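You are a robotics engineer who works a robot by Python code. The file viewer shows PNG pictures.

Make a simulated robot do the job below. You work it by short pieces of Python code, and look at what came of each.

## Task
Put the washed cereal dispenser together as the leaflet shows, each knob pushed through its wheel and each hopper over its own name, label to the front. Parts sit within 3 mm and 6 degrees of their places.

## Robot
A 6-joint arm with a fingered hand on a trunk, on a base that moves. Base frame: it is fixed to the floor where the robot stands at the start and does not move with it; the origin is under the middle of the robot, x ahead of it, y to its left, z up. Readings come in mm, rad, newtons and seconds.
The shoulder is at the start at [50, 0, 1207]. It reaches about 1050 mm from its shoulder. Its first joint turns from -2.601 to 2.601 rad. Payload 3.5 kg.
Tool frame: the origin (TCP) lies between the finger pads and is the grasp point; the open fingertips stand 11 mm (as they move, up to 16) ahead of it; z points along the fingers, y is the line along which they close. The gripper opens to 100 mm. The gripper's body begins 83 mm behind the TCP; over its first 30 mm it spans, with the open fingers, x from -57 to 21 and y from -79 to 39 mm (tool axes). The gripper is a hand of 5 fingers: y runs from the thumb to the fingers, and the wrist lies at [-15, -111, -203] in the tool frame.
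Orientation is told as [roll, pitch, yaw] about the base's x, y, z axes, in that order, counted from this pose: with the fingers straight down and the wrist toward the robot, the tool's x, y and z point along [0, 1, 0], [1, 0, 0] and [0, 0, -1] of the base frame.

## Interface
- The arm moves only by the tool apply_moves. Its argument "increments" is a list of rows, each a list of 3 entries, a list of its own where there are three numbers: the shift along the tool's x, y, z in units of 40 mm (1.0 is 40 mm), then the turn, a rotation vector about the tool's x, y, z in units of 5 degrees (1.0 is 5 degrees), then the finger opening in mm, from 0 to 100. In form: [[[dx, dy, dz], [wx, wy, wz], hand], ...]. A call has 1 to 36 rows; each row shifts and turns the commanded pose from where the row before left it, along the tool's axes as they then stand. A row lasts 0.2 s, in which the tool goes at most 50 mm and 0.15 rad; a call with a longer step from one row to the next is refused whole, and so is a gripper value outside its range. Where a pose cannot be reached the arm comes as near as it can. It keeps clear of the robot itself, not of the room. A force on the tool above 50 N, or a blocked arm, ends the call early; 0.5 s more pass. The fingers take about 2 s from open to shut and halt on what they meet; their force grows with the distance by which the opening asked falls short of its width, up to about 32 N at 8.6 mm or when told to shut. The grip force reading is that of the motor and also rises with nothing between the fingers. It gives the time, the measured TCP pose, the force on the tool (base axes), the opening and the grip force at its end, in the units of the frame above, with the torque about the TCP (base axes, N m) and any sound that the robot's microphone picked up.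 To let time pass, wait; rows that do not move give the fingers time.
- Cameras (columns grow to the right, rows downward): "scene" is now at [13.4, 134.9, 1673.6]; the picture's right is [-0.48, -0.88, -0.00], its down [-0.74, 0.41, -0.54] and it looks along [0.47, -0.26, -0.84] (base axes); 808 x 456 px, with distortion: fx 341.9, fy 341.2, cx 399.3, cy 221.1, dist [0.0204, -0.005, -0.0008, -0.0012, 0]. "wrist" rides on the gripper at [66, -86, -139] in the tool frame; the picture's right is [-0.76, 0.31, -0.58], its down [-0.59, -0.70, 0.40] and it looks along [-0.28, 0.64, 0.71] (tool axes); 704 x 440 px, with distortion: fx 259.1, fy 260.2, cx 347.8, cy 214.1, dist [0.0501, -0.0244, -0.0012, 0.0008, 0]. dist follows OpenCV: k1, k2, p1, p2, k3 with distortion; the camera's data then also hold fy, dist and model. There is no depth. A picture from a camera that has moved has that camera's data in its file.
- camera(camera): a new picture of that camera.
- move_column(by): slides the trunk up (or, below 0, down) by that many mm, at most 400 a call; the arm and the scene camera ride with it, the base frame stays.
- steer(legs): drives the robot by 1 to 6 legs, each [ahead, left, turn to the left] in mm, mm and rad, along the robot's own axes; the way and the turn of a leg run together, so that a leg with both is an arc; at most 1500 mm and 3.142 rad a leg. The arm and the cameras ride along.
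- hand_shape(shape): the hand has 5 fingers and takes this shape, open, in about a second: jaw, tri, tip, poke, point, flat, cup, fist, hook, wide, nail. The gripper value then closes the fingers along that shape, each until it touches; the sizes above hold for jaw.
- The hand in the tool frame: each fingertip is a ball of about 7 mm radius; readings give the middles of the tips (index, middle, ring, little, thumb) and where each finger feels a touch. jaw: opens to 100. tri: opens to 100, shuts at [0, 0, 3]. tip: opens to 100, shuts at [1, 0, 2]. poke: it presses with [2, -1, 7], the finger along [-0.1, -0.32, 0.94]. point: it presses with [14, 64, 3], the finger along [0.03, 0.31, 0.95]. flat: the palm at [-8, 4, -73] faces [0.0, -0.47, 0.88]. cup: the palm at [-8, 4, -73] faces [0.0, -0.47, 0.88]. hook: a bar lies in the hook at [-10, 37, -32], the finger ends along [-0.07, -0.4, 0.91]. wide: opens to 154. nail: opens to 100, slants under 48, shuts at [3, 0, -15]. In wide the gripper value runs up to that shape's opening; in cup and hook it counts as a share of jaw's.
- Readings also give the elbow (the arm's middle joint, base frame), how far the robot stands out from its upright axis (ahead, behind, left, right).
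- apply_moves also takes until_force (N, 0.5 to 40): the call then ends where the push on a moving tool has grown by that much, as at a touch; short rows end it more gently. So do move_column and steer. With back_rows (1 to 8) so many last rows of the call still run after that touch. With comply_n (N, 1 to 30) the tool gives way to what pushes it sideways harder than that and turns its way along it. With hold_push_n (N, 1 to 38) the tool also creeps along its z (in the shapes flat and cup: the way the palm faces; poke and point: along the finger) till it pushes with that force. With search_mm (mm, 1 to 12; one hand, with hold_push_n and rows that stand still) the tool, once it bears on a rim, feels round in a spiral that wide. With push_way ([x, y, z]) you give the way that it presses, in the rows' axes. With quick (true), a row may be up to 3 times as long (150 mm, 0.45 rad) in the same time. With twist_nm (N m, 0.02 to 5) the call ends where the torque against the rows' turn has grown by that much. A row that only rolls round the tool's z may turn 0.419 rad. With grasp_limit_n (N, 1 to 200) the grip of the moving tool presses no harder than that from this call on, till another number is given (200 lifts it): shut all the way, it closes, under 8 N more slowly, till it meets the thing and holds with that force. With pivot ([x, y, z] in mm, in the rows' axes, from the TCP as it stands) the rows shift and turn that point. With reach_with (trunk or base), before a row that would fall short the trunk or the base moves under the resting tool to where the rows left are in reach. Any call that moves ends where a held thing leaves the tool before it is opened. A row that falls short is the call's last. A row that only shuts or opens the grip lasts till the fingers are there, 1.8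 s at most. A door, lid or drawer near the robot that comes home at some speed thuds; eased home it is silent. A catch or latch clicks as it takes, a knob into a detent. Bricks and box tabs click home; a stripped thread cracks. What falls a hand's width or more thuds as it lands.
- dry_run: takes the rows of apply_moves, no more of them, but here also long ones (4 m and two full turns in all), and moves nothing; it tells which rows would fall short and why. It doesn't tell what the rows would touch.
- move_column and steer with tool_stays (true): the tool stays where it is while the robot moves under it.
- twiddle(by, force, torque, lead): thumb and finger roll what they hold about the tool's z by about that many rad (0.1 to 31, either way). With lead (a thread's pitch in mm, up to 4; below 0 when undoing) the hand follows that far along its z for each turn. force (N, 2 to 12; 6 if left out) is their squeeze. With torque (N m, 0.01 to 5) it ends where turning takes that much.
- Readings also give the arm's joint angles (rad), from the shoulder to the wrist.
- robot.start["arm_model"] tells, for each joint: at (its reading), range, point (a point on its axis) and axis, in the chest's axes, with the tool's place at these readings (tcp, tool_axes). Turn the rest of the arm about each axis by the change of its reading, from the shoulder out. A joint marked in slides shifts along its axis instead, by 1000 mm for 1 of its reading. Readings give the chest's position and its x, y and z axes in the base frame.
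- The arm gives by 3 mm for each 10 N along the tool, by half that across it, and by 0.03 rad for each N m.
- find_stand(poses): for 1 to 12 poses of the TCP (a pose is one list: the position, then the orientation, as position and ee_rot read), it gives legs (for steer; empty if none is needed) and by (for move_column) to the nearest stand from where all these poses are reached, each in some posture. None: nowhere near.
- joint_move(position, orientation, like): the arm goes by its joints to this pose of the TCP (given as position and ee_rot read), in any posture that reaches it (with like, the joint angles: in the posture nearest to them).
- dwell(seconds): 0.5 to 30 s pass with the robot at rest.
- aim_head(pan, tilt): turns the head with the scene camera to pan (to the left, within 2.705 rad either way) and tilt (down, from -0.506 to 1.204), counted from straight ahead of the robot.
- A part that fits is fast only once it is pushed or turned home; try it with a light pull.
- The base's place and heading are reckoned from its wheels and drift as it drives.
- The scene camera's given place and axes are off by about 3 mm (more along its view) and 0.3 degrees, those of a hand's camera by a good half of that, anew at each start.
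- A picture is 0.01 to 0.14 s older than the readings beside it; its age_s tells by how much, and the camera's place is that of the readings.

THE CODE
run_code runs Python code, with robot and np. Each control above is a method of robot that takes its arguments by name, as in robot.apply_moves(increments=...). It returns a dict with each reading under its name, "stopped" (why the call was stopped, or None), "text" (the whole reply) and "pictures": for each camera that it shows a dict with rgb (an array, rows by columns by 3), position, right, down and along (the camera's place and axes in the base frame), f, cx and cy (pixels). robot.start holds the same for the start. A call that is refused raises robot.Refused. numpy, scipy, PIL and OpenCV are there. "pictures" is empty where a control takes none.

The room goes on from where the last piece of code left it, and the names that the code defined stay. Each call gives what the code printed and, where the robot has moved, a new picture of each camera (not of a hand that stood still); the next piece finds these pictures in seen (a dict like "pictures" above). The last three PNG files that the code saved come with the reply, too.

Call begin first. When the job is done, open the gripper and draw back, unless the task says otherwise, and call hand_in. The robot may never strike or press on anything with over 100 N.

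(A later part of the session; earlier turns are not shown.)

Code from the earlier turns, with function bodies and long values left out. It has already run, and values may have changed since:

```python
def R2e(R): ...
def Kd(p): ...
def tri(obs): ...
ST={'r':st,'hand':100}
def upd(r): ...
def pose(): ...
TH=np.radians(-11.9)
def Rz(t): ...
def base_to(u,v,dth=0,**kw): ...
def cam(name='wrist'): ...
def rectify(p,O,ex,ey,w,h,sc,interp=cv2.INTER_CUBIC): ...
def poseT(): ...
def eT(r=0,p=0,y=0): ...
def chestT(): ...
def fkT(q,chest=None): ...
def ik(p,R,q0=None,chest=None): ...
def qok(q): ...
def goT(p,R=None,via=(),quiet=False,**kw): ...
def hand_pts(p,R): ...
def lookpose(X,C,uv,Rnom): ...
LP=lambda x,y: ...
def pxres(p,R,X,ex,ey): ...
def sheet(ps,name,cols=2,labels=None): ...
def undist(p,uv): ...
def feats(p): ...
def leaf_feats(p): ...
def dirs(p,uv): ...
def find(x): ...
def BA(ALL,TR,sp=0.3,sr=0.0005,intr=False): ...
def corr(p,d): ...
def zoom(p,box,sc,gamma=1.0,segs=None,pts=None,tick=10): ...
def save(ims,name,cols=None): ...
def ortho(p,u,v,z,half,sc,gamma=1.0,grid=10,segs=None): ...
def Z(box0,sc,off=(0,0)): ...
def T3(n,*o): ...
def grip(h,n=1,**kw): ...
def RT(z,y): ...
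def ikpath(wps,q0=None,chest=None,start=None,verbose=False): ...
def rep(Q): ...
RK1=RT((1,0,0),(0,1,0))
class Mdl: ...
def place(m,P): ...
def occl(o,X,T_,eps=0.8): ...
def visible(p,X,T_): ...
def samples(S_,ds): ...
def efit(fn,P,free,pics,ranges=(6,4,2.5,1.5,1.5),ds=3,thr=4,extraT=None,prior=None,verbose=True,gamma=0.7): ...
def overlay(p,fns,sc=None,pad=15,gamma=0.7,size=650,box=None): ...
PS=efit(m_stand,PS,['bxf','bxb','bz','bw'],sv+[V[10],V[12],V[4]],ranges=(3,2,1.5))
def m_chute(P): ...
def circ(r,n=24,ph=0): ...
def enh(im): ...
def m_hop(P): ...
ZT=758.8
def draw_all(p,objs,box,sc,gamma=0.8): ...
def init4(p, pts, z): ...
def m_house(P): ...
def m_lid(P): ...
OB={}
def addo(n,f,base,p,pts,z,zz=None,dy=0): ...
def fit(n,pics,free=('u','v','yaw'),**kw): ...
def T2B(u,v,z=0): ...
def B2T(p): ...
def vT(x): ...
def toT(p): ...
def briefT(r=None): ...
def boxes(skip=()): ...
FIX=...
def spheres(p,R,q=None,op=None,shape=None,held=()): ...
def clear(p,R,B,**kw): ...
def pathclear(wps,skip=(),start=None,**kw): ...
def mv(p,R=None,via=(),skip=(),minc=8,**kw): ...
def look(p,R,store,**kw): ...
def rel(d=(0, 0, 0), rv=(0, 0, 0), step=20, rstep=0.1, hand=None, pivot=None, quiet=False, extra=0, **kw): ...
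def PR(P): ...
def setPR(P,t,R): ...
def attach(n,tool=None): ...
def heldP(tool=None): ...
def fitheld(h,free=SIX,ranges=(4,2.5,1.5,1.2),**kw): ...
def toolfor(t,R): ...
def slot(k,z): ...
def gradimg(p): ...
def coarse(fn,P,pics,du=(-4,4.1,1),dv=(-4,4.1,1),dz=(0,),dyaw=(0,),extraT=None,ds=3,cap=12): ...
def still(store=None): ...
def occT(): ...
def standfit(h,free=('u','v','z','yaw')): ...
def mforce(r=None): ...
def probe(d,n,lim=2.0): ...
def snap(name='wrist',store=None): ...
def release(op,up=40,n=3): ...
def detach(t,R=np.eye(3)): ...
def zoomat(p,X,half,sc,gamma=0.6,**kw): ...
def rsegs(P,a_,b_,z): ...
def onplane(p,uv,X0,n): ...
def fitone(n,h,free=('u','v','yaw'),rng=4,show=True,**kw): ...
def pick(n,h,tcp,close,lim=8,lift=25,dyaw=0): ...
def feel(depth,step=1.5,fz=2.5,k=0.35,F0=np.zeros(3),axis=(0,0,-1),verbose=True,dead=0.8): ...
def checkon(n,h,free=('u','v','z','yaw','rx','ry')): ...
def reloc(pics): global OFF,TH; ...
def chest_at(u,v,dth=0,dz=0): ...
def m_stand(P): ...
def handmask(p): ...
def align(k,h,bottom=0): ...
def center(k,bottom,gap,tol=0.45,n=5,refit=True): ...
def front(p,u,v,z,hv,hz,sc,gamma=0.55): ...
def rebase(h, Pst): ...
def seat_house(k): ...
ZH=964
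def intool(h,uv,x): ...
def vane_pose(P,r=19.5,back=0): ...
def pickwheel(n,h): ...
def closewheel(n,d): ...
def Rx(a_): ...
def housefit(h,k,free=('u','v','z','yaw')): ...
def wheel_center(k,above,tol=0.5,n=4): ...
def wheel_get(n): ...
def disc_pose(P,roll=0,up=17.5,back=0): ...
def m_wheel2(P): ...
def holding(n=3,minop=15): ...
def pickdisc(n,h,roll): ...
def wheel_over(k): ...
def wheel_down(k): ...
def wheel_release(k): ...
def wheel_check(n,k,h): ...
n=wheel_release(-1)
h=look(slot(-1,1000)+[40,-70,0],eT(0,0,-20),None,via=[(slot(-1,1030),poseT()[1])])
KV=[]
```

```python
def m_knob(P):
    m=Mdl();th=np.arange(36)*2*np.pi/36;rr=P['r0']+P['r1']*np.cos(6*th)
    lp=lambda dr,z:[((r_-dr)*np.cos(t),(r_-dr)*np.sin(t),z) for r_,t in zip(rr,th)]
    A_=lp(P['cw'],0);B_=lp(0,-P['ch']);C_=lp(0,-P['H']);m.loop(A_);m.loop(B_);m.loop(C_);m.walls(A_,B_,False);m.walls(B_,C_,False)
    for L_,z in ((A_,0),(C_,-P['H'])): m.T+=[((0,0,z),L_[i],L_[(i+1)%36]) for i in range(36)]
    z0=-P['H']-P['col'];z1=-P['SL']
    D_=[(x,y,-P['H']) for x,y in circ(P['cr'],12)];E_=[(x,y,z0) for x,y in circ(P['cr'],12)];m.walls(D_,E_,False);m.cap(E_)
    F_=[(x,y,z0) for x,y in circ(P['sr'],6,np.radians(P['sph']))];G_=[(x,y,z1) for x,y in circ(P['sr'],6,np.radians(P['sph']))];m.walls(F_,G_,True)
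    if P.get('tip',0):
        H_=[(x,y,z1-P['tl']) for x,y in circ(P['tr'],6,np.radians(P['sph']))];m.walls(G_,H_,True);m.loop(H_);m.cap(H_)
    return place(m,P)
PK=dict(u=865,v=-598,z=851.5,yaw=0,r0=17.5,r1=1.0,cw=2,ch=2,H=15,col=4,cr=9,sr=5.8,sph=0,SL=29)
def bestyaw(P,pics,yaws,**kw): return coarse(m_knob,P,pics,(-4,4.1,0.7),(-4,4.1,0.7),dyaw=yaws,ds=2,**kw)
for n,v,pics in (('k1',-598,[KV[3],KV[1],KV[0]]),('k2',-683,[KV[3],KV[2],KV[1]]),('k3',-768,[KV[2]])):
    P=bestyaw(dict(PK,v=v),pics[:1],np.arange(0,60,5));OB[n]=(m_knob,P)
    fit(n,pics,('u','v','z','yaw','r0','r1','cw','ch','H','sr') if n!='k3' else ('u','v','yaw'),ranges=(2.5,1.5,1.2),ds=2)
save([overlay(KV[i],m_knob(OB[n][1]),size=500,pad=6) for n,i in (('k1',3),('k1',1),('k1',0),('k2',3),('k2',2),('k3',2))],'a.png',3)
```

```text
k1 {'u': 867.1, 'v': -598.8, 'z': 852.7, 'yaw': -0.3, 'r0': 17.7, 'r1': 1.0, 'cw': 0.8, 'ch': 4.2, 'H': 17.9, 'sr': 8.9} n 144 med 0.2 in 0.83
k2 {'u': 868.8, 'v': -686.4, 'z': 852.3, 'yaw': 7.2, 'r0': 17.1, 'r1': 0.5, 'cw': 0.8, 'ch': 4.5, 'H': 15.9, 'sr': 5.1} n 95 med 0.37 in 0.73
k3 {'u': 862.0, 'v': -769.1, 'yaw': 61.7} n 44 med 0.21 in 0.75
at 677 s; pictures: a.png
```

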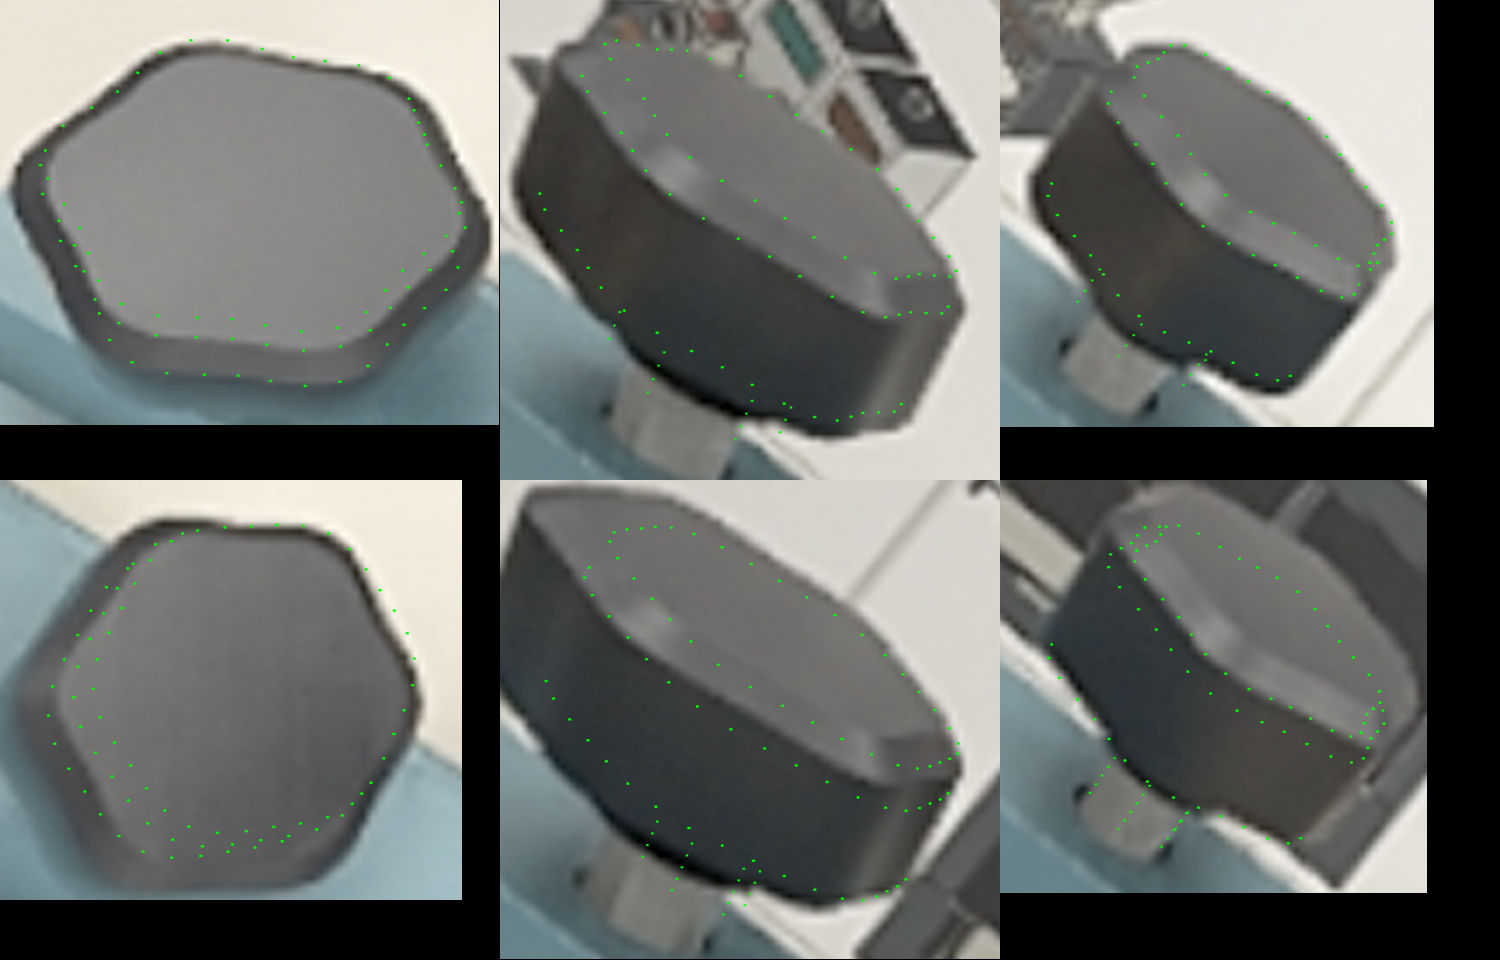

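```python
PK.update(r0=19,r1=1,cw=2.3,ch=2.5,H=17,SL=31)
for n,v,pics in (('k1',-598,[KV[3],KV[1],KV[0]]),('k2',-683,[KV[3],KV[2],KV[1]]),('k3',-768,[KV[2]])):
    P=bestyaw(dict(PK,v=v),pics,np.arange(-30,30,5),dz=(-2,-1,0,1,2));OB[n]=(m_knob,P)
    fit(n,pics,('u','v','z','yaw','r0','r1','cw','ch','H') if n!='k3' else ('u','v','yaw'),ranges=(1.8,1.5,1.2),ds=1.5)
save([overlay(KV[i],m_knob(OB[n][1]),size=500,pad=10) for n,i in (('k1',3),('k1',1),('k1',0),('k2',3),('k2',2),('k3',2))],'a.png',3)
```

```text
k1 {'u': 864.9, 'v': -599.5, 'z': 853.5, 'yaw': 0.0, 'r0': 18.9, 'r1': 1.0, 'cw': 2.3, 'ch': 3.5, 'H': 19.7} n 346 med 0.3 in 0.76
k2 {'u': 864.9, 'v': -685.1, 'z': 855.1, 'yaw': -0.4, 'r0': 19.8, 'r1': 1.0, 'cw': 3.0, 'ch': 3.0, 'H': 18.6} n 317 med 0.26 in 0.75
k3 {'u': 867.1, 'v': -767.5, 'yaw': 9.6} n 98 med 0.7 in 0.39
at 677 s; pictures: a.png
```

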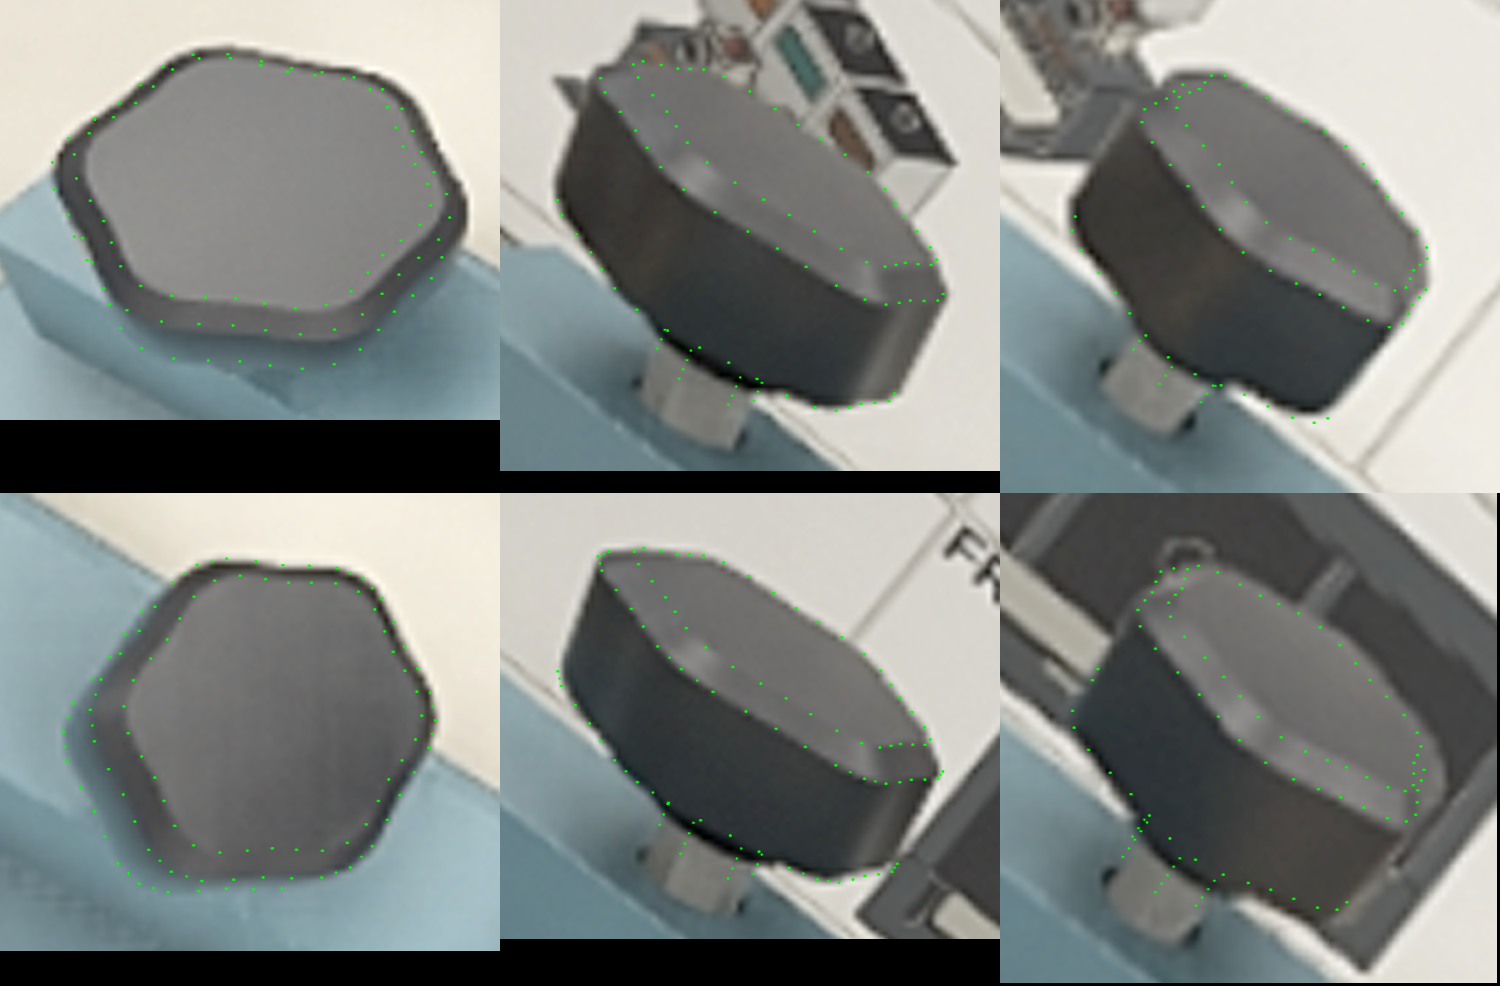

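```python
PK.update(r0=19.6,r1=1,cw=2.8,ch=3,H=18.5,z=854.5,col=5,SL=33)
for n,v in (('k1',-599.5),('k2',-685),('k3',-770)): OB[n]=(m_knob,dict(PK,v=v,yaw=0))
FIX[:]=[b for b in FIX if b[0] not in ('knobs','rackbar')]+[('rackbar',(865,-685,ZT+31),0,(16,118,31)),('rack',(805,-685,ZT+3),0,(80,128,4))]
def RK(roll): return Rx(roll)@RK1
ZA=ZH-26.4
for bu,bv in ((-70,-330),(-10,-800)):
    ch=chest_at(bu,bv);print('base',bu,bv)
    for k,rl in ((1,29.4),(1,-30.6),(0,20.8),(-1,-10.2)):
        for u in (575,648):
            p=np.array([u,PS['v']+125*k,ZA]);q=ik(p,RK(rl),q0=[0,1.2,0,.1,-1.5,0.9,0],chest=ch);print(k,rl,u,q,qok(q),clear(p,RK(rl),boxes(['hoA','hoB','hoC','w1','w2','w3']),op=38,shape='tri') if u>600 and bu==-70 else '')
    for v in (-600,-770):
        q=ik(np.array([865,v,846.]),eT(0,0,30),q0=[0,1.2,0,.1,-2.4,1.2,1.9],chest=ch);print('pick',v,q,qok(q))
```

```text
base -70 -330
1 29.4 575 [-0.14  0.9   0.    0.02 -0.48  1.05 -0.75] True 
1 29.4 648 [-0.12  0.98  0.    0.08 -0.53  0.99 -0.69] True (3.0, 'brk1', [-0.0, -26.0, 3.0])
1 -30.6 575 [-0.18  1.11  0.   -0.04 -1.25  0.39 -0.92] False 
1 -30.6 648 [-0.16  1.17  0.    0.03 -1.42  0.4  -0.74] True (-2.4, 'brk1', [8.0, 27.0, 3.0])
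0 20.8 575 [ 0.19  0.93  0.    0.01 -0.88  1.14 -0.59] True 
0 20.8 648 [ 0.16  1.01  0.    0.07 -0.89  1.07 -0.54] True (6.3, 'brk0', [0.0, -26.0, 3.0])
-1 -10.2 575 [ 0.47  1.08  0.    0.02 -1.44  1.11 -0.64] True 
-1 -10.2 648 [ 0.4   1.13  0.    0.08 -1.43  1.04 -0.59] True (3.4, 'brk-1', [8.0, 27.0, 3.0])
pick -600 [ 0.4   1.39  0.    0.4  -2.55  1.05  2.  ] False
pick -770 [ 0.57  1.41  0.    0.48 -2.52  1.15  1.86] False
base -10 -800
1 29.4 575 [-1.01  1.11  0.    0.21  0.55  0.87 -1.66] True 
1 29.4 648 [-0.92  1.13  0.    0.25  0.45  0.81 -1.57] True 
1 -30.6 575 [-1.02  1.27  0.    0.19 -1.49 -0.43 -0.39] True 
1 -30.6 648 [-0.93  1.28  0.    0.22 -1.45 -0.34 -0.46] True 
0 20.8 575 [-0.88  1.05  0.    0.11  0.37  0.78 -1.6 ] True 
0 20.8 648 [-0.78  1.09  0.    0.16  0.24  0.71 -1.5 ] True 
-1 -10.2 575 [-0.69  1.07  0.    0.01  0.14  0.4  -1.84] True 
-1 -10.2 648 [-0.6   1.12  0.    0.06 -0.12  0.35 -1.6 ] True 
pick -600 [-0.18  1.36  0.    0.28 -2.84  0.77  2.64] False
pick -770 [ 0.05  1.36  0.    0.27 -2.69  0.85  2.35] True
at 677 s; pictures: none, as the robot has not moved
```

```python
import inspect
for n in OB: print(n,{k:(round(float(v),1) if not isinstance(v,(str,list,tuple)) else v) for k,v in OB[n][1].items()})
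print(FIX)
briefT()
h=snap();s=snap('scene')
save([h['rgb'],s['rgb']],'a.png',1)
```

```text
stand {'u': 686.2, 'v': -293.5, 'z': 898.7, 'yaw': -0.0, 'xf': -54.3, 'xb': 59.4, 'hw': 200.0, 'th': 24.0, 'pitch': 125.0, 'hx': 20.0, 'hy': 24.0, 'ix': 27.0, 'iy': 31.0, 'bt': 3.3, 'lx': 8.6, 'ly': 8.9, 'bh': 16.5, 'bxf': -107.8, 'bxb': 89.8, 'bw': 200.0, 'bz': -128.0, 'bth': 8.0, 'lab': 45.1}
BRAN {'u': 907.4, 'v': -209.5, 'z': 758.8, 'yaw': 188.1, 'a': 55.0, 'b': 54.9, 'H': 179.4, 'hs': 53.9, 'na': 27.0, 'nb': 30.8, 'nz': 11.4, 'ia': 22.3, 'ib': 26.8, 'lw': 44.8, 'l0': 110.1, 'l1': 149.4}
RINGS {'u': 1059.2, 'v': 183.8, 'z': 758.8, 'yaw': 13.3, 'a': 55.0, 'b': 54.9, 'H': 179.4, 'hs': 53.9, 'na': 27.0, 'nb': 30.8, 'nz': 11.4, 'ia': 22.3, 'ib': 26.8, 'lw': 44.8, 'l0': 110.1, 'l1': 149.4}
FLAKES {'u': 959.7, 'v': 27.2, 'z': 758.8, 'yaw': 1.4, 'a': 55.0, 'b': 54.9, 'H': 179.4, 'hs': 53.9, 'na': 27.0, 'nb': 30.8, 'nz': 11.4, 'ia': 22.3, 'ib': 26.8, 'lw': 44.8, 'l0': 110.1, 'l1': 149.4}
lid1 {'a': 56.5, 't': 3.0, 'kr': 11.4, 'kh': 20.4, 'u': 646.2, 'v': 184.7, 'yaw': -5.8, 'z': 768.0}
lid2 {'a': 56.5, 't': 3.0, 'kr': 11.4, 'kh': 20.4, 'u': 789.9, 'v': 78.5, 'yaw': 5.9, 'z': 768.0}
lid3 {'a': 56.5, 't': 3.0, 'kr': 11.4, 'kh': 20.4, 'u': 887.3, 'v': -451.9, 'yaw': 2.6, 'z': 768.0}
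chB {'u': 686.2, 'v': -293.5, 'z': 904.7, 'yaw': 0.0, 'a': 26.0, 'b': 30.0, 'ia': 20.0, 'ib': 24.0, 'ft': 6.0, 'H': 57.0, 'ta': 19.0, 'tb': 23.0, 'ba': 16.0, 'bb': 18.0, 'rx': 0.0, 'ry': 0.0}
chC {'u': 686.2, 'v': -418.5, 'z': 904.7, 'yaw': 0.0, 'a': 26.0, 'b': 30.0, 'ia': 20.0, 'ib': 24.0, 'ft': 6.0, 'H': 57.0, 'ta': 19.0, 'tb': 23.0, 'ba': 16.0, 'bb': 18.0, 'rx': 0.0, 'ry': 0.0}
chA {'u': 686.2, 'v': -168.5, 'z': 904.7, 'yaw': 0.0, 'a': 26.0, 'b': 30.0, 'ia': 20.0, 'ib': 24.0, 'ft': 6.0, 'H': 57.0, 'ta': 19.0, 'tb': 23.0, 'ba': 16.0, 'bb': 18.0, 'rx': 0.0, 'ry': 0.0}
hoB {'H': 57.0, 'ia': 22.0, 'ib': 26.5, 'hz': 26.3, 'hr': 6.7, 'u': 686.2, 'v': -293.5, 'yaw': 0.0, 'z': 964.0, 'rx': 0.0, 'ry': 0.0}
hoA {'H': 57.0, 'ia': 22.0, 'ib': 26.5, 'hz': 26.3, 'hr': 6.7, 'u': 686.2, 'v': -168.5, 'yaw': 0.0, 'z': 964.0, 'rx': 0.0, 'ry': 0.0}
hoC {'H': 56.5, 'ia': 22.0, 'ib': 26.5, 'hz': 26.3, 'hr': 6.7, 'u': 686.2, 'v': -418.5, 'z': 964.0, 'yaw': 0.0, 'rx': 0.0, 'ry': 0.0}
w1 {'u': 686.2, 'v': -168.5, 'z': 937.5, 'yaw': 0.0, 'L': 38.2, 'dt': 1.6, 'r': 25.2, 'hr': 6.5, 'ph': 29.4, 'hph': 30.0, 'vt': 2.4, 'vr': 23.8, 'rx': 0.0, 'ry': 0.0, 'hub': 1.5}
w2 {'u': 686.2, 'v': -293.5, 'z': 937.5, 'yaw': 0.0, 'L': 38.2, 'dt': 1.6, 'r': 25.2, 'hr': 6.5, 'ph': 20.8, 'hph': 30.0, 'vt': 2.4, 'vr': 23.8, 'rx': 0.0, 'ry': 0.0, 'hub': 1.5}
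w3 {'u': 686.2, 'v': -418.5, 'z': 937.5, 'yaw': 0.0, 'L': 38.2, 'dt': 1.6, 'r': 25.2, 'hr': 6.5, 'ph': 49.8, 'hph': 30.0, 'vt': 2.4, 'vr': 23.8, 'hub': 1.5, 'rx': 0.0, 'ry': 0.0}
k1 {'u': 865.0, 'v': -599.5, 'z': 854.5, 'yaw': 0.0, 'r0': 19.6, 'r1': 1.0, 'cw': 2.8, 'ch': 3.0, 'H': 18.5, 'col': 5.0, 'cr': 9.0, 'sr': 5.8, 'sph': 0.0, 'SL': 33.0}
k2 {'u': 865.0, 'v': -685.0, 'z': 854.5, 'yaw': 0.0, 'r0': 19.6, 'r1': 1.0, 'cw': 2.8, 'ch': 3.0, 'H': 18.5, 'col': 5.0, 'cr': 9.0, 'sr': 5.8, 'sph': 0.0, 'SL': 33.0}
k3 {'u': 865.0, 'v': -770.0, 'z': 854.5, 'yaw': 0.0, 'r0': 19.6, 'r1': 1.0, 'cw': 2.8, 'ch': 3.0, 'H': 18.5, 'col': 5.0, 'cr': 9.0, 'sr': 5.8, 'sph': 0.0, 'SL': 33.0}
[('tray', (1055, -224, 764.8), 0, (60, 171, 6)), ('traytab', (994, -224, 775.8), 0, (3, 25, 17)), ('leaflet', (1045, -640, 774.8), 0, (60, 222, 17)), ('leaflet', (1064, -640, 807.8), 0, (60, 222, 17)), ('leaflet', (1083, -640, 840.8), 0, (60, 222, 17)), ('leaflet', (1102, -640, 873.8), 0, (60, 222, 17)), ('leaflet', (1121, -640, 906.8), 0, (60, 222, 17)), ('leaflet', (1140, -640, 939.8), 0, (60, 222, 17)), ('leaflet', (1159, -640, 972.8), 0, (60, 222, 17)), ('leaflet', (1178, -640, 1005.8), 0, (60, 222, 17)), ('rackbar', (865, -685, 789.8), 0, (16, 118, 31)), ('rack', (805, -685, 761.8), 0, (80, 128, 4))]
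T [ 882.3 -719.7  902.9] rpy [-0.3  5.  -0. ] F [-0.3  0.   0.5] Tq [-0.02  0.01 -0.01] op 52.7 gf 0.2 q [ 0.4   1.45  0.    0.3   0.26 -0.95 -0.51] 
    mean force: [-0.13, -0.01, 0.12]
at 677 s; pictures: a.png
```

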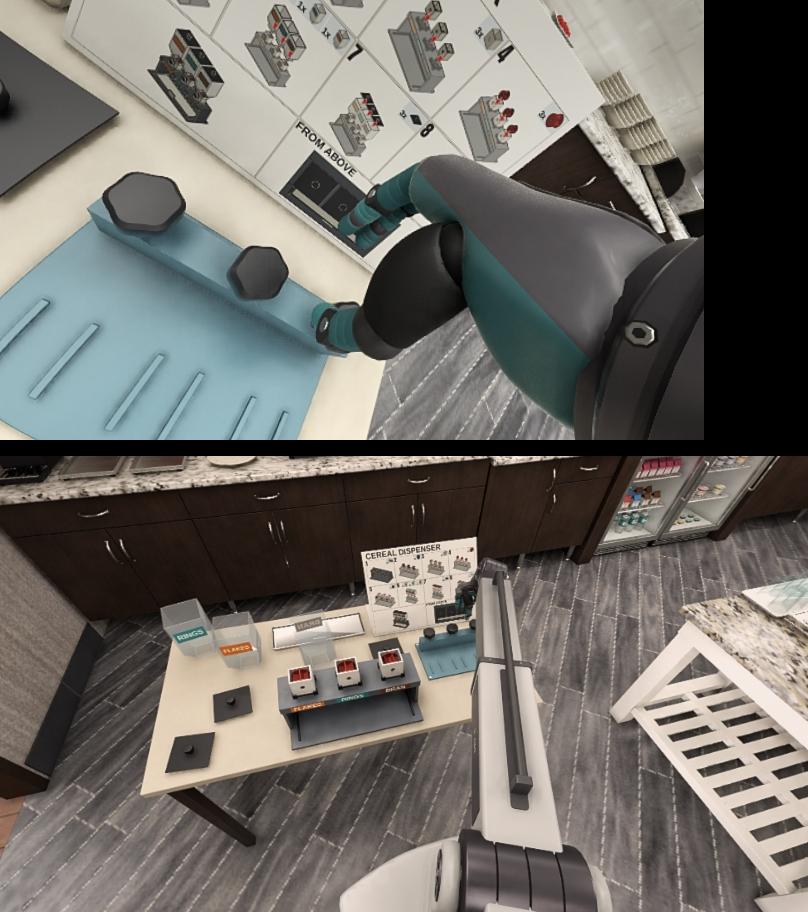

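```python
qp=np.array([0,1.2,0,.1,-2.4,1.2,1.9])
for b in [(33,-424),(60,-560),(40,-620)]:
    for v in (-599.5,-685,-770):
        for z in (847,940,1100):
            q=ik(np.array([865,v,z]),eT(0,0,30),qp,chest_at(*b));print(b,v,z,q.round(2),qok(q))
```

```text
(33, -424) -599.5 847 [ 0.34  1.36  0.    0.27 -2.56  0.99  2.04] True
(33, -424) -599.5 940 [ 0.34  1.48  0.    0.26 -2.6   1.09  2.12] True
(33, -424) -599.5 1100 [ 0.34  1.7   0.    0.26 -2.64  1.28  2.24] True
(33, -424) -685 847 [ 0.45  1.37  0.    0.3  -2.53  1.05  1.95] True
(33, -424) -685 940 [ 0.45  1.49  0.    0.29 -2.57  1.15  2.02] True
(33, -424) -685 1100 [ 0.45  1.7   0.    0.29 -2.6   1.33  2.14] True
(33, -424) -770 847 [ 0.54  1.38  0.    0.34 -2.51  1.12  1.87] False
(33, -424) -770 940 [ 0.54  1.49  0.    0.33 -2.54  1.21  1.94] False
(33, -424) -770 1100 [ 0.54  1.69  0.    0.33 -2.57  1.37  2.05] False
(60, -560) -599.5 847 [ 0.16  1.34  0.    0.21 -2.62  0.88  2.22] True
(60, -560) -599.5 940 [ 0.16  1.48  0.    0.2  -2.67  1.    2.3 ] True
(60, -560) -599.5 1100 [ 0.16  1.71  0.    0.2  -2.72  1.21  2.41] True
(60, -560) -685 847 [ 0.28  1.35  0.    0.23 -2.58  0.95  2.09] True
(60, -560) -685 940 [ 0.28  1.48  0.    0.22 -2.62  1.06  2.17] True
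(60, -560) -685 1100 [ 0.29  1.71  0.    0.22 -2.67  1.26  2.29] True
(60, -560) -770 847 [ 0.4   1.36  0.    0.26 -2.54  1.02  1.99] True
(60, -560) -770 940 [ 0.4   1.48  0.    0.24 -2.58  1.12  2.06] True
(60, -560) -770 1100 [ 0.4   1.7   0.    0.25 -2.62  1.31  2.19] True
(40, -620) -599.5 847 [ 0.07  1.35  0.    0.22 -2.67  0.84  2.32] True
(40, -620) -599.5 940 [ 0.07  1.48  0.    0.21 -2.72  0.96  2.39] True
(40, -620) -599.5 1100 [ 0.07  1.71  0.    0.21 -2.77  1.18  2.5 ] True
(40, -620) -685 847 [ 0.19  1.35  0.    0.24 -2.61  0.9   2.19] True
(40, -620) -685 940 [ 0.19  1.48  0.    0.22 -2.66  1.02  2.26] True
(40, -620) -685 1100 [ 0.19  1.71  0.    0.22 -2.71  1.22  2.38] True
(40, -620) -770 847 [ 0.31  1.36  0.    0.26 -2.57  0.97  2.07] True
(40, -620) -770 940 [ 0.31  1.48  0.    0.24 -2.61  1.08  2.15] True
(40, -620) -770 1100 [ 0.31  1.7   0.    0.25 -2.65  1.27  2.27] True
at 677 s; pictures: none, as the robot has not moved
```

```python
mv((820,-660,1120),eT(0,0,30))
p=np.array([820,-660,1125.]);R=eT(0,0,30)
q=ik(p,R,qp);print(q.round(2),qok(q))
def jmove(p,R,like):
    r=upd(robot.joint_move(position=[float(x) for x in T2B(*p)],orientation=[float(x) for x in R2e(Rz(TH)@R)],like=[float(x) for x in like]));briefT();return r
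print(R2e(pose()[1]),ST['r']['ee_rot'])
```

```text
T [ 820.9 -660.6 1122.6] rpy [ 0.2 -0.1 30.1] F [-0.3  0.  -0.8] Tq [-0.01  0.03 -0.01] op 52.7 gf 0.0 q [ 0.43  1.74  0.    0.25  0.53 -1.36 -0.97] 
[ 0.43  1.74  0.    0.25 -2.61  1.36  2.17] True
[ 0.   -0.    0.31] [0.003, -0.001, 0.314]
at 678 s; pictures: scene, wrist
```

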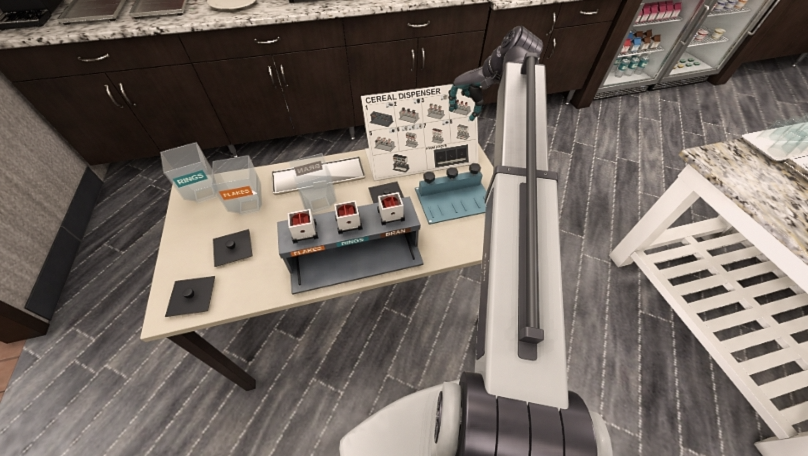

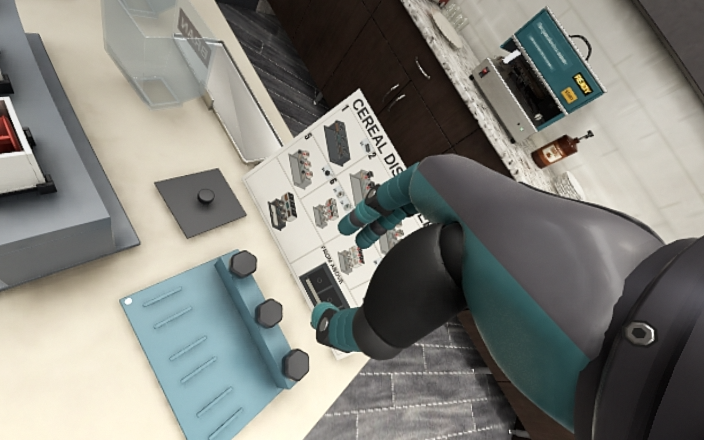

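```python
try: jmove(p,R,q)
except robot.Refused as e: print('refused',e)
```

```text
T [ 820.3 -659.7 1124.6] rpy [ 0.3  0.  29.8] F [-0.3  0.1 -0.7] Tq [-0.02 -0.01  0.01] op 52.7 gf 0.0 q [ 0.43  1.74  0.    0.25 -2.61  1.36  2.18]
at 682 s; pictures: scene, wrist
```

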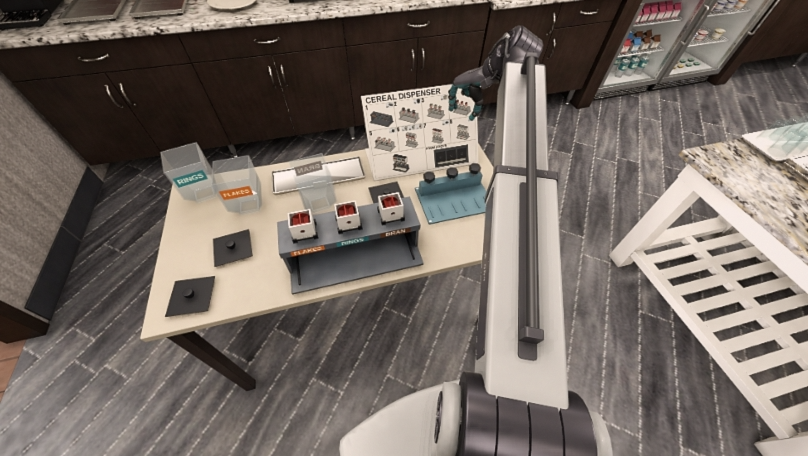

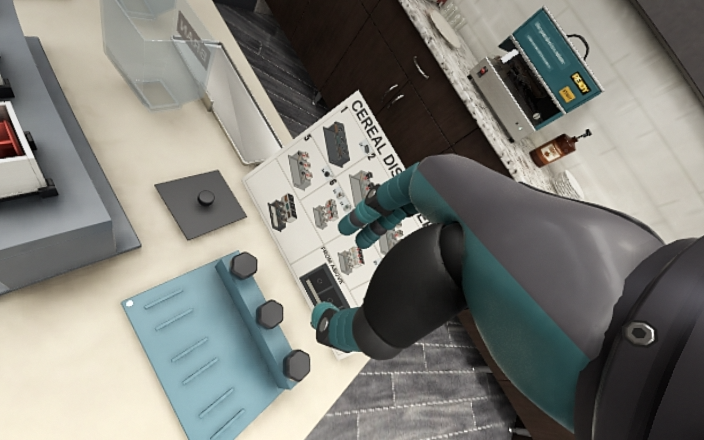

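```python
grip(62,2)
KP=[]
h1=look((865,-640,930),eT(0,0,30),KP)
h2=look((865,-599.5,885),eT(0,0,30),KP)
briefT()
for hh in (h1,h2):
    P=fitone('k1',hh,('u','v','yaw'),show=False)
save([overlay(h1,m_knob(OB['k1'][1]),pad=30),overlay(h2,m_knob(OB['k1'][1]),pad=30),zoomat(h2,np.array([865,-599.5,848]),60,5)],'a.png',3)
```

```text
T [ 865.2 -598.8  886.8] rpy [-0.1  0.2 30.2] F [-0.2 -0.1  0.7] Tq [-0.01  0.06  0.02] op 61.6 gf 0.2 q [ 0.33  1.41  0.    0.26 -2.59  1.03  2.08] 
    mean force: [-0.27, -0.17, 0.01]
k1 {'u': 865.5, 'v': -598.5, 'yaw': 0.1} n 85 med 0.3 in 0.8
k1 {'u': 864.5, 'v': -599.1, 'yaw': 0.2} n 78 med 0.26 in 0.85
at 687 s; pictures: scene, wrist, a.png
```

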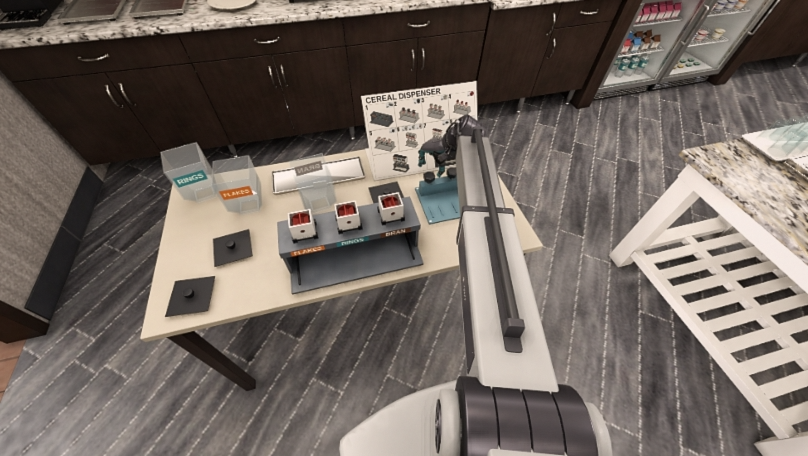

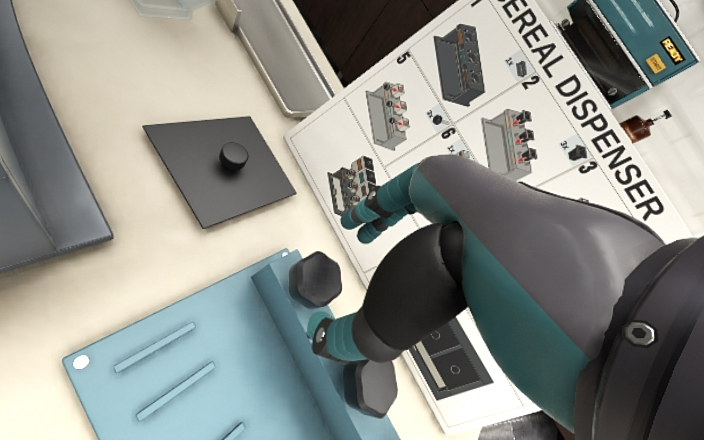

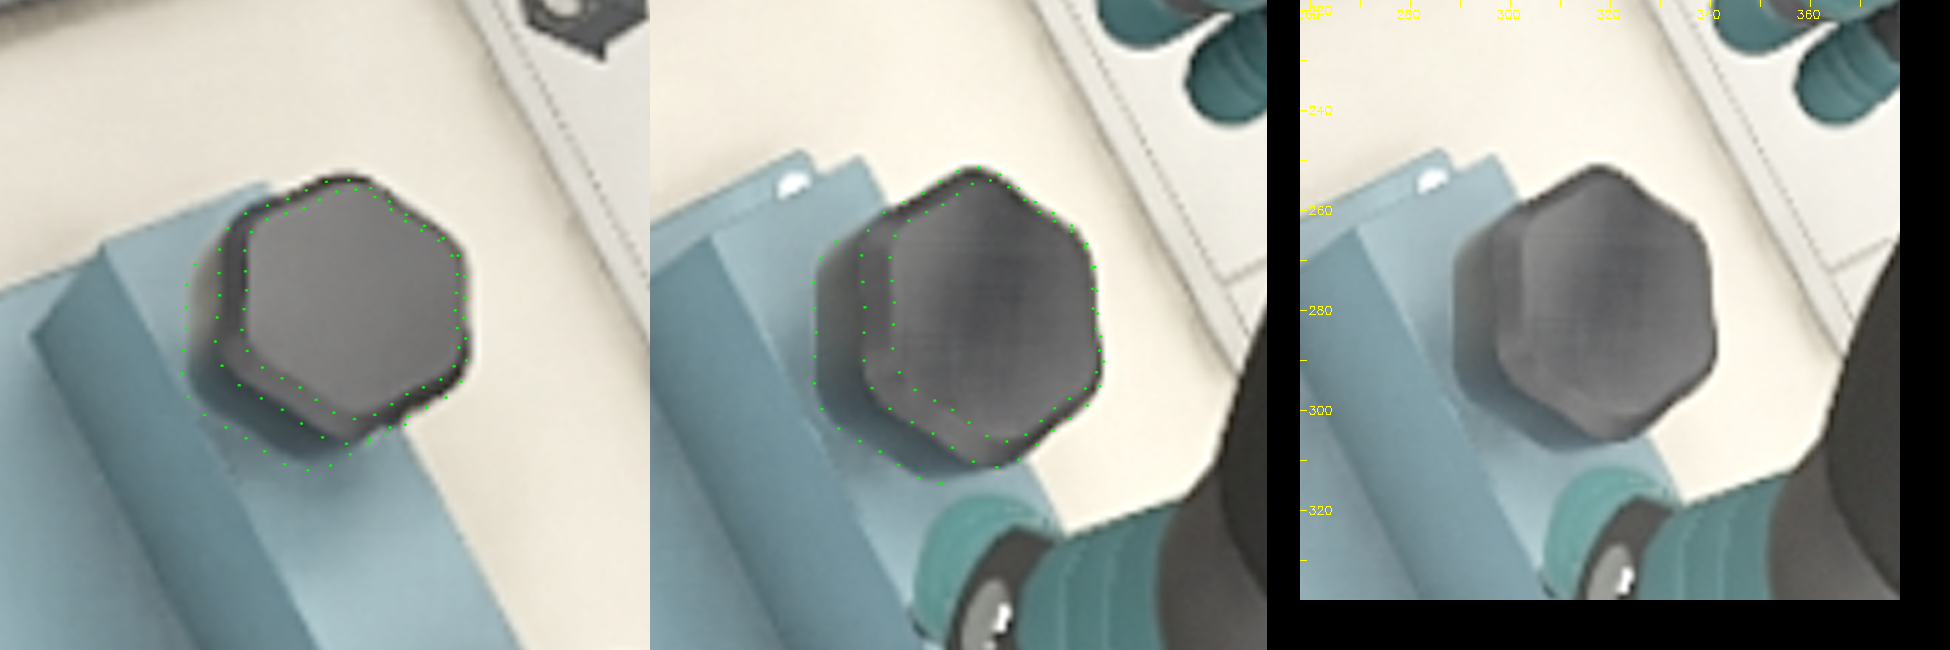

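```python
P=OB['k1'][1];yv=eT(0,0,30)[:,1]
tcp=np.array([P['u'],P['v'],847.])+1.5*yv
tp,tR=h2['tool'];d=tcp-tp;print(d)
rel((d[0],d[1],0),quiet=True);r=rel((0,0,d[2]),step=10,until_force=4)
h0=still();print(h0['tool'][0].round(1));Pk=fitone('k1',h0,('u','v','z'),show=False)
print('in tool',(h0['tool'][1].T@(np.array([Pk['u'],Pk['v'],Pk['z']])-h0['tool'][0])).round(1))
save([overlay(h0,m_knob(Pk),pad=40)],'a.png',1)
```

```text
[  1.6    0.27 -38.53]
T [ 867.7 -595.8  848.4] rpy [ 0.1  0.3 30.4] F [-0.1 -0.5 -0.2] Tq [0. 0. 0.] op 61.6 gf 0.0 q [ 0.32  1.36  0.    0.27 -2.57  0.99  2.06] 
[ 867.3 -596.1  848. ]
k1 {'u': 864.8, 'v': -599.1, 'z': 855.7} n 52 med 0.27 in 0.85
in tool [-1.4 -3.7 -7.6]
at 690 s; pictures: scene, wrist, a.png
```

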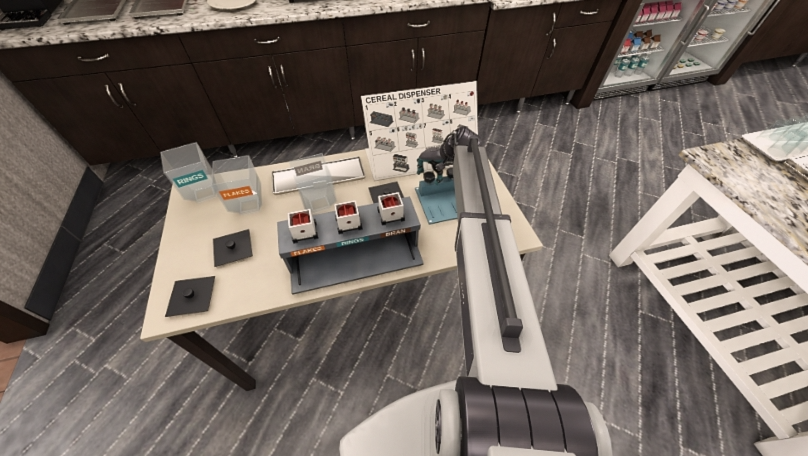

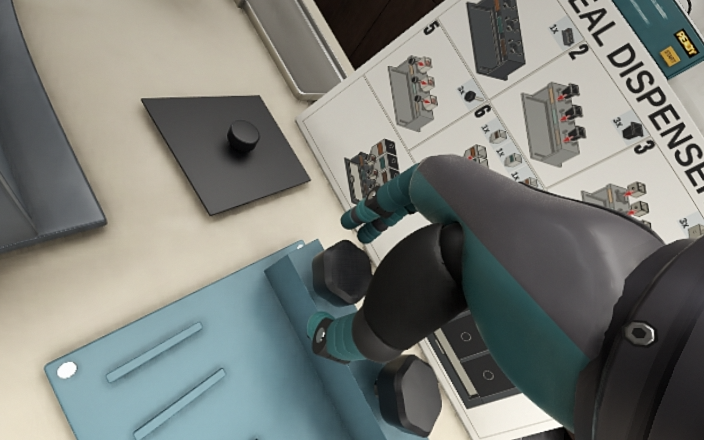

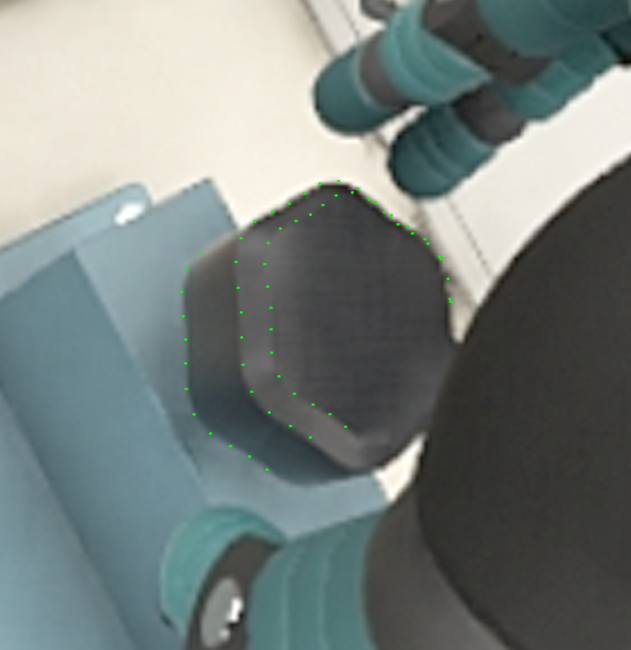

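```python
tR=h0['tool'][1];d=tR@np.array([-1.2,-1.8,0]);rel(d,quiet=True)
h0=still();Pk=fitone('k1',h0,('u','v','z'),show=False)
print('in tool',(h0['tool'][1].T@(np.array([Pk['u'],Pk['v'],Pk['z']])-h0['tool'][0])).round(1))
r=grip(22,3,grasp_limit_n=15);briefT();print(r['fingertips'])
h=still();attach('k1',h['tool']);P=fitheld(h,('u','v','yaw'),ranges=(2,1.5,1.2))
save([overlay(h,m_knob(P),pad=40)],'a.png',1)
```

```text
k1 {'u': 864.8, 'v': -598.5, 'z': 854.5} n 56 med 0.25 in 0.86
in tool [-0.3 -2.  -7.4]
T [ 866.5 -597.1  847.5] rpy [ 0.1  0.3 30.2] F [1.  1.2 1. ] Tq [0.02 0.   0.01] op 33.7 gf 11.2 q [ 0.32  1.36  0.    0.27 -2.57  0.99  2.05] 
    mean force: [0.2, 0.21, -0.03]
    touch: [[7.6, 15.7, 4.1], [-8.5, 16.3, 3.6], -, -, [-0.8, -23.9, 2.1]]
[[9.2, 20.7, 3.6], [-8.7, 20.9, 2.6], [-22.7, -18.1, -45.0], [-31.8, -16.9, -53.5], [0.8, -28.5, 2.0]]
held {'u': 864.6, 'v': -599.3, 'yaw': -1.2} n 17 med 0.19 in 0.88
  in tool [-0.9 -2.9 -7.4]
at 693 s; pictures: scene, wrist, a.png
```

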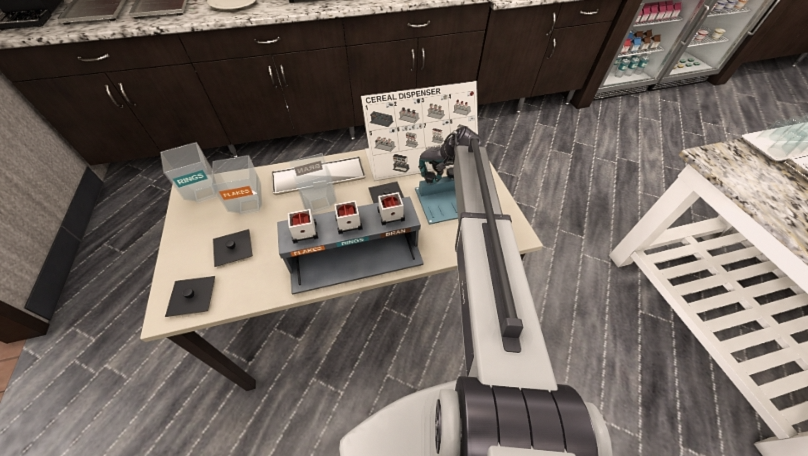

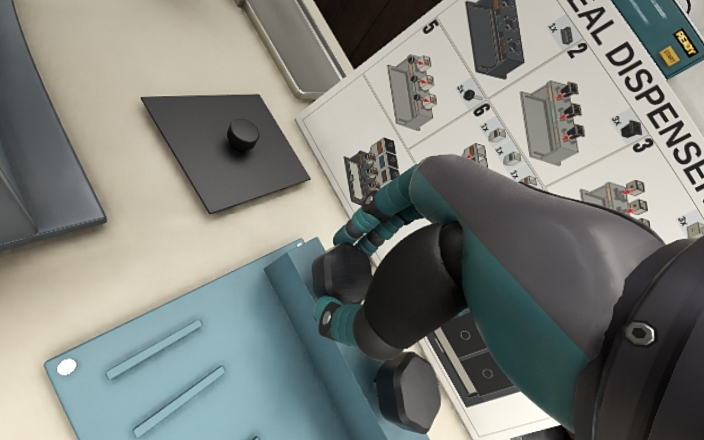

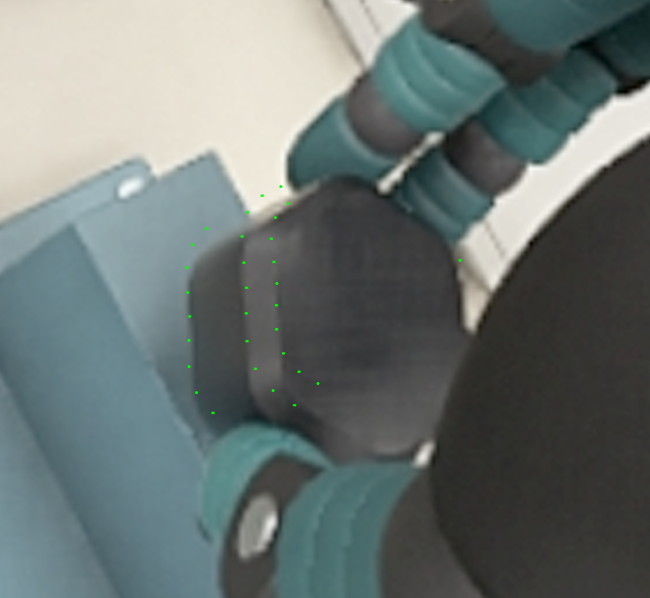

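```python
r=rel((0,0,30),step=8,until_force=5);hA=still()
if not r['stopped']:
    r=rel((0,0,55),step=10,until_force=5)
holding();h=still()
X=h['tool'][0]+h['tool'][1]@np.array([0,-3,30])
save([zoomat(hA,hA['tool'][0]+hA['tool'][1]@np.array([0,-3,30]),55,7),zoomat(h,X,55,7)],'a.png',2)
```

```text
T [ 867.5 -598.   878.2] rpy [ 0.1  0.3 30.2] F [-0.1 -0.5  0. ] Tq [-0.03  0.04 -0.02] op 32.7 gf 10.9 q [ 0.33  1.4   0.    0.27 -2.58  1.02  2.08] 
    touch: [[7.4, 13.6, 4.3], [-8.2, 15.6, 4.4], -, -, [-0.8, -23.9, 2.9]]
T [ 866.1 -597.9  933.1] rpy [-0.1  0.3 30.4] F [0.7 0.1 0.4] Tq [-0.01 -0.   -0.03] op 32.3 gf 10.7 q [ 0.32  1.48  0.    0.26 -2.61  1.09  2.12] 
    touch: [[7.2, 14.9, 3.6], [-8.0, 15.7, 4.3], -, -, [-1.2, -24.2, 1.8]]
at 698 s; pictures: scene, wrist, a.png
```

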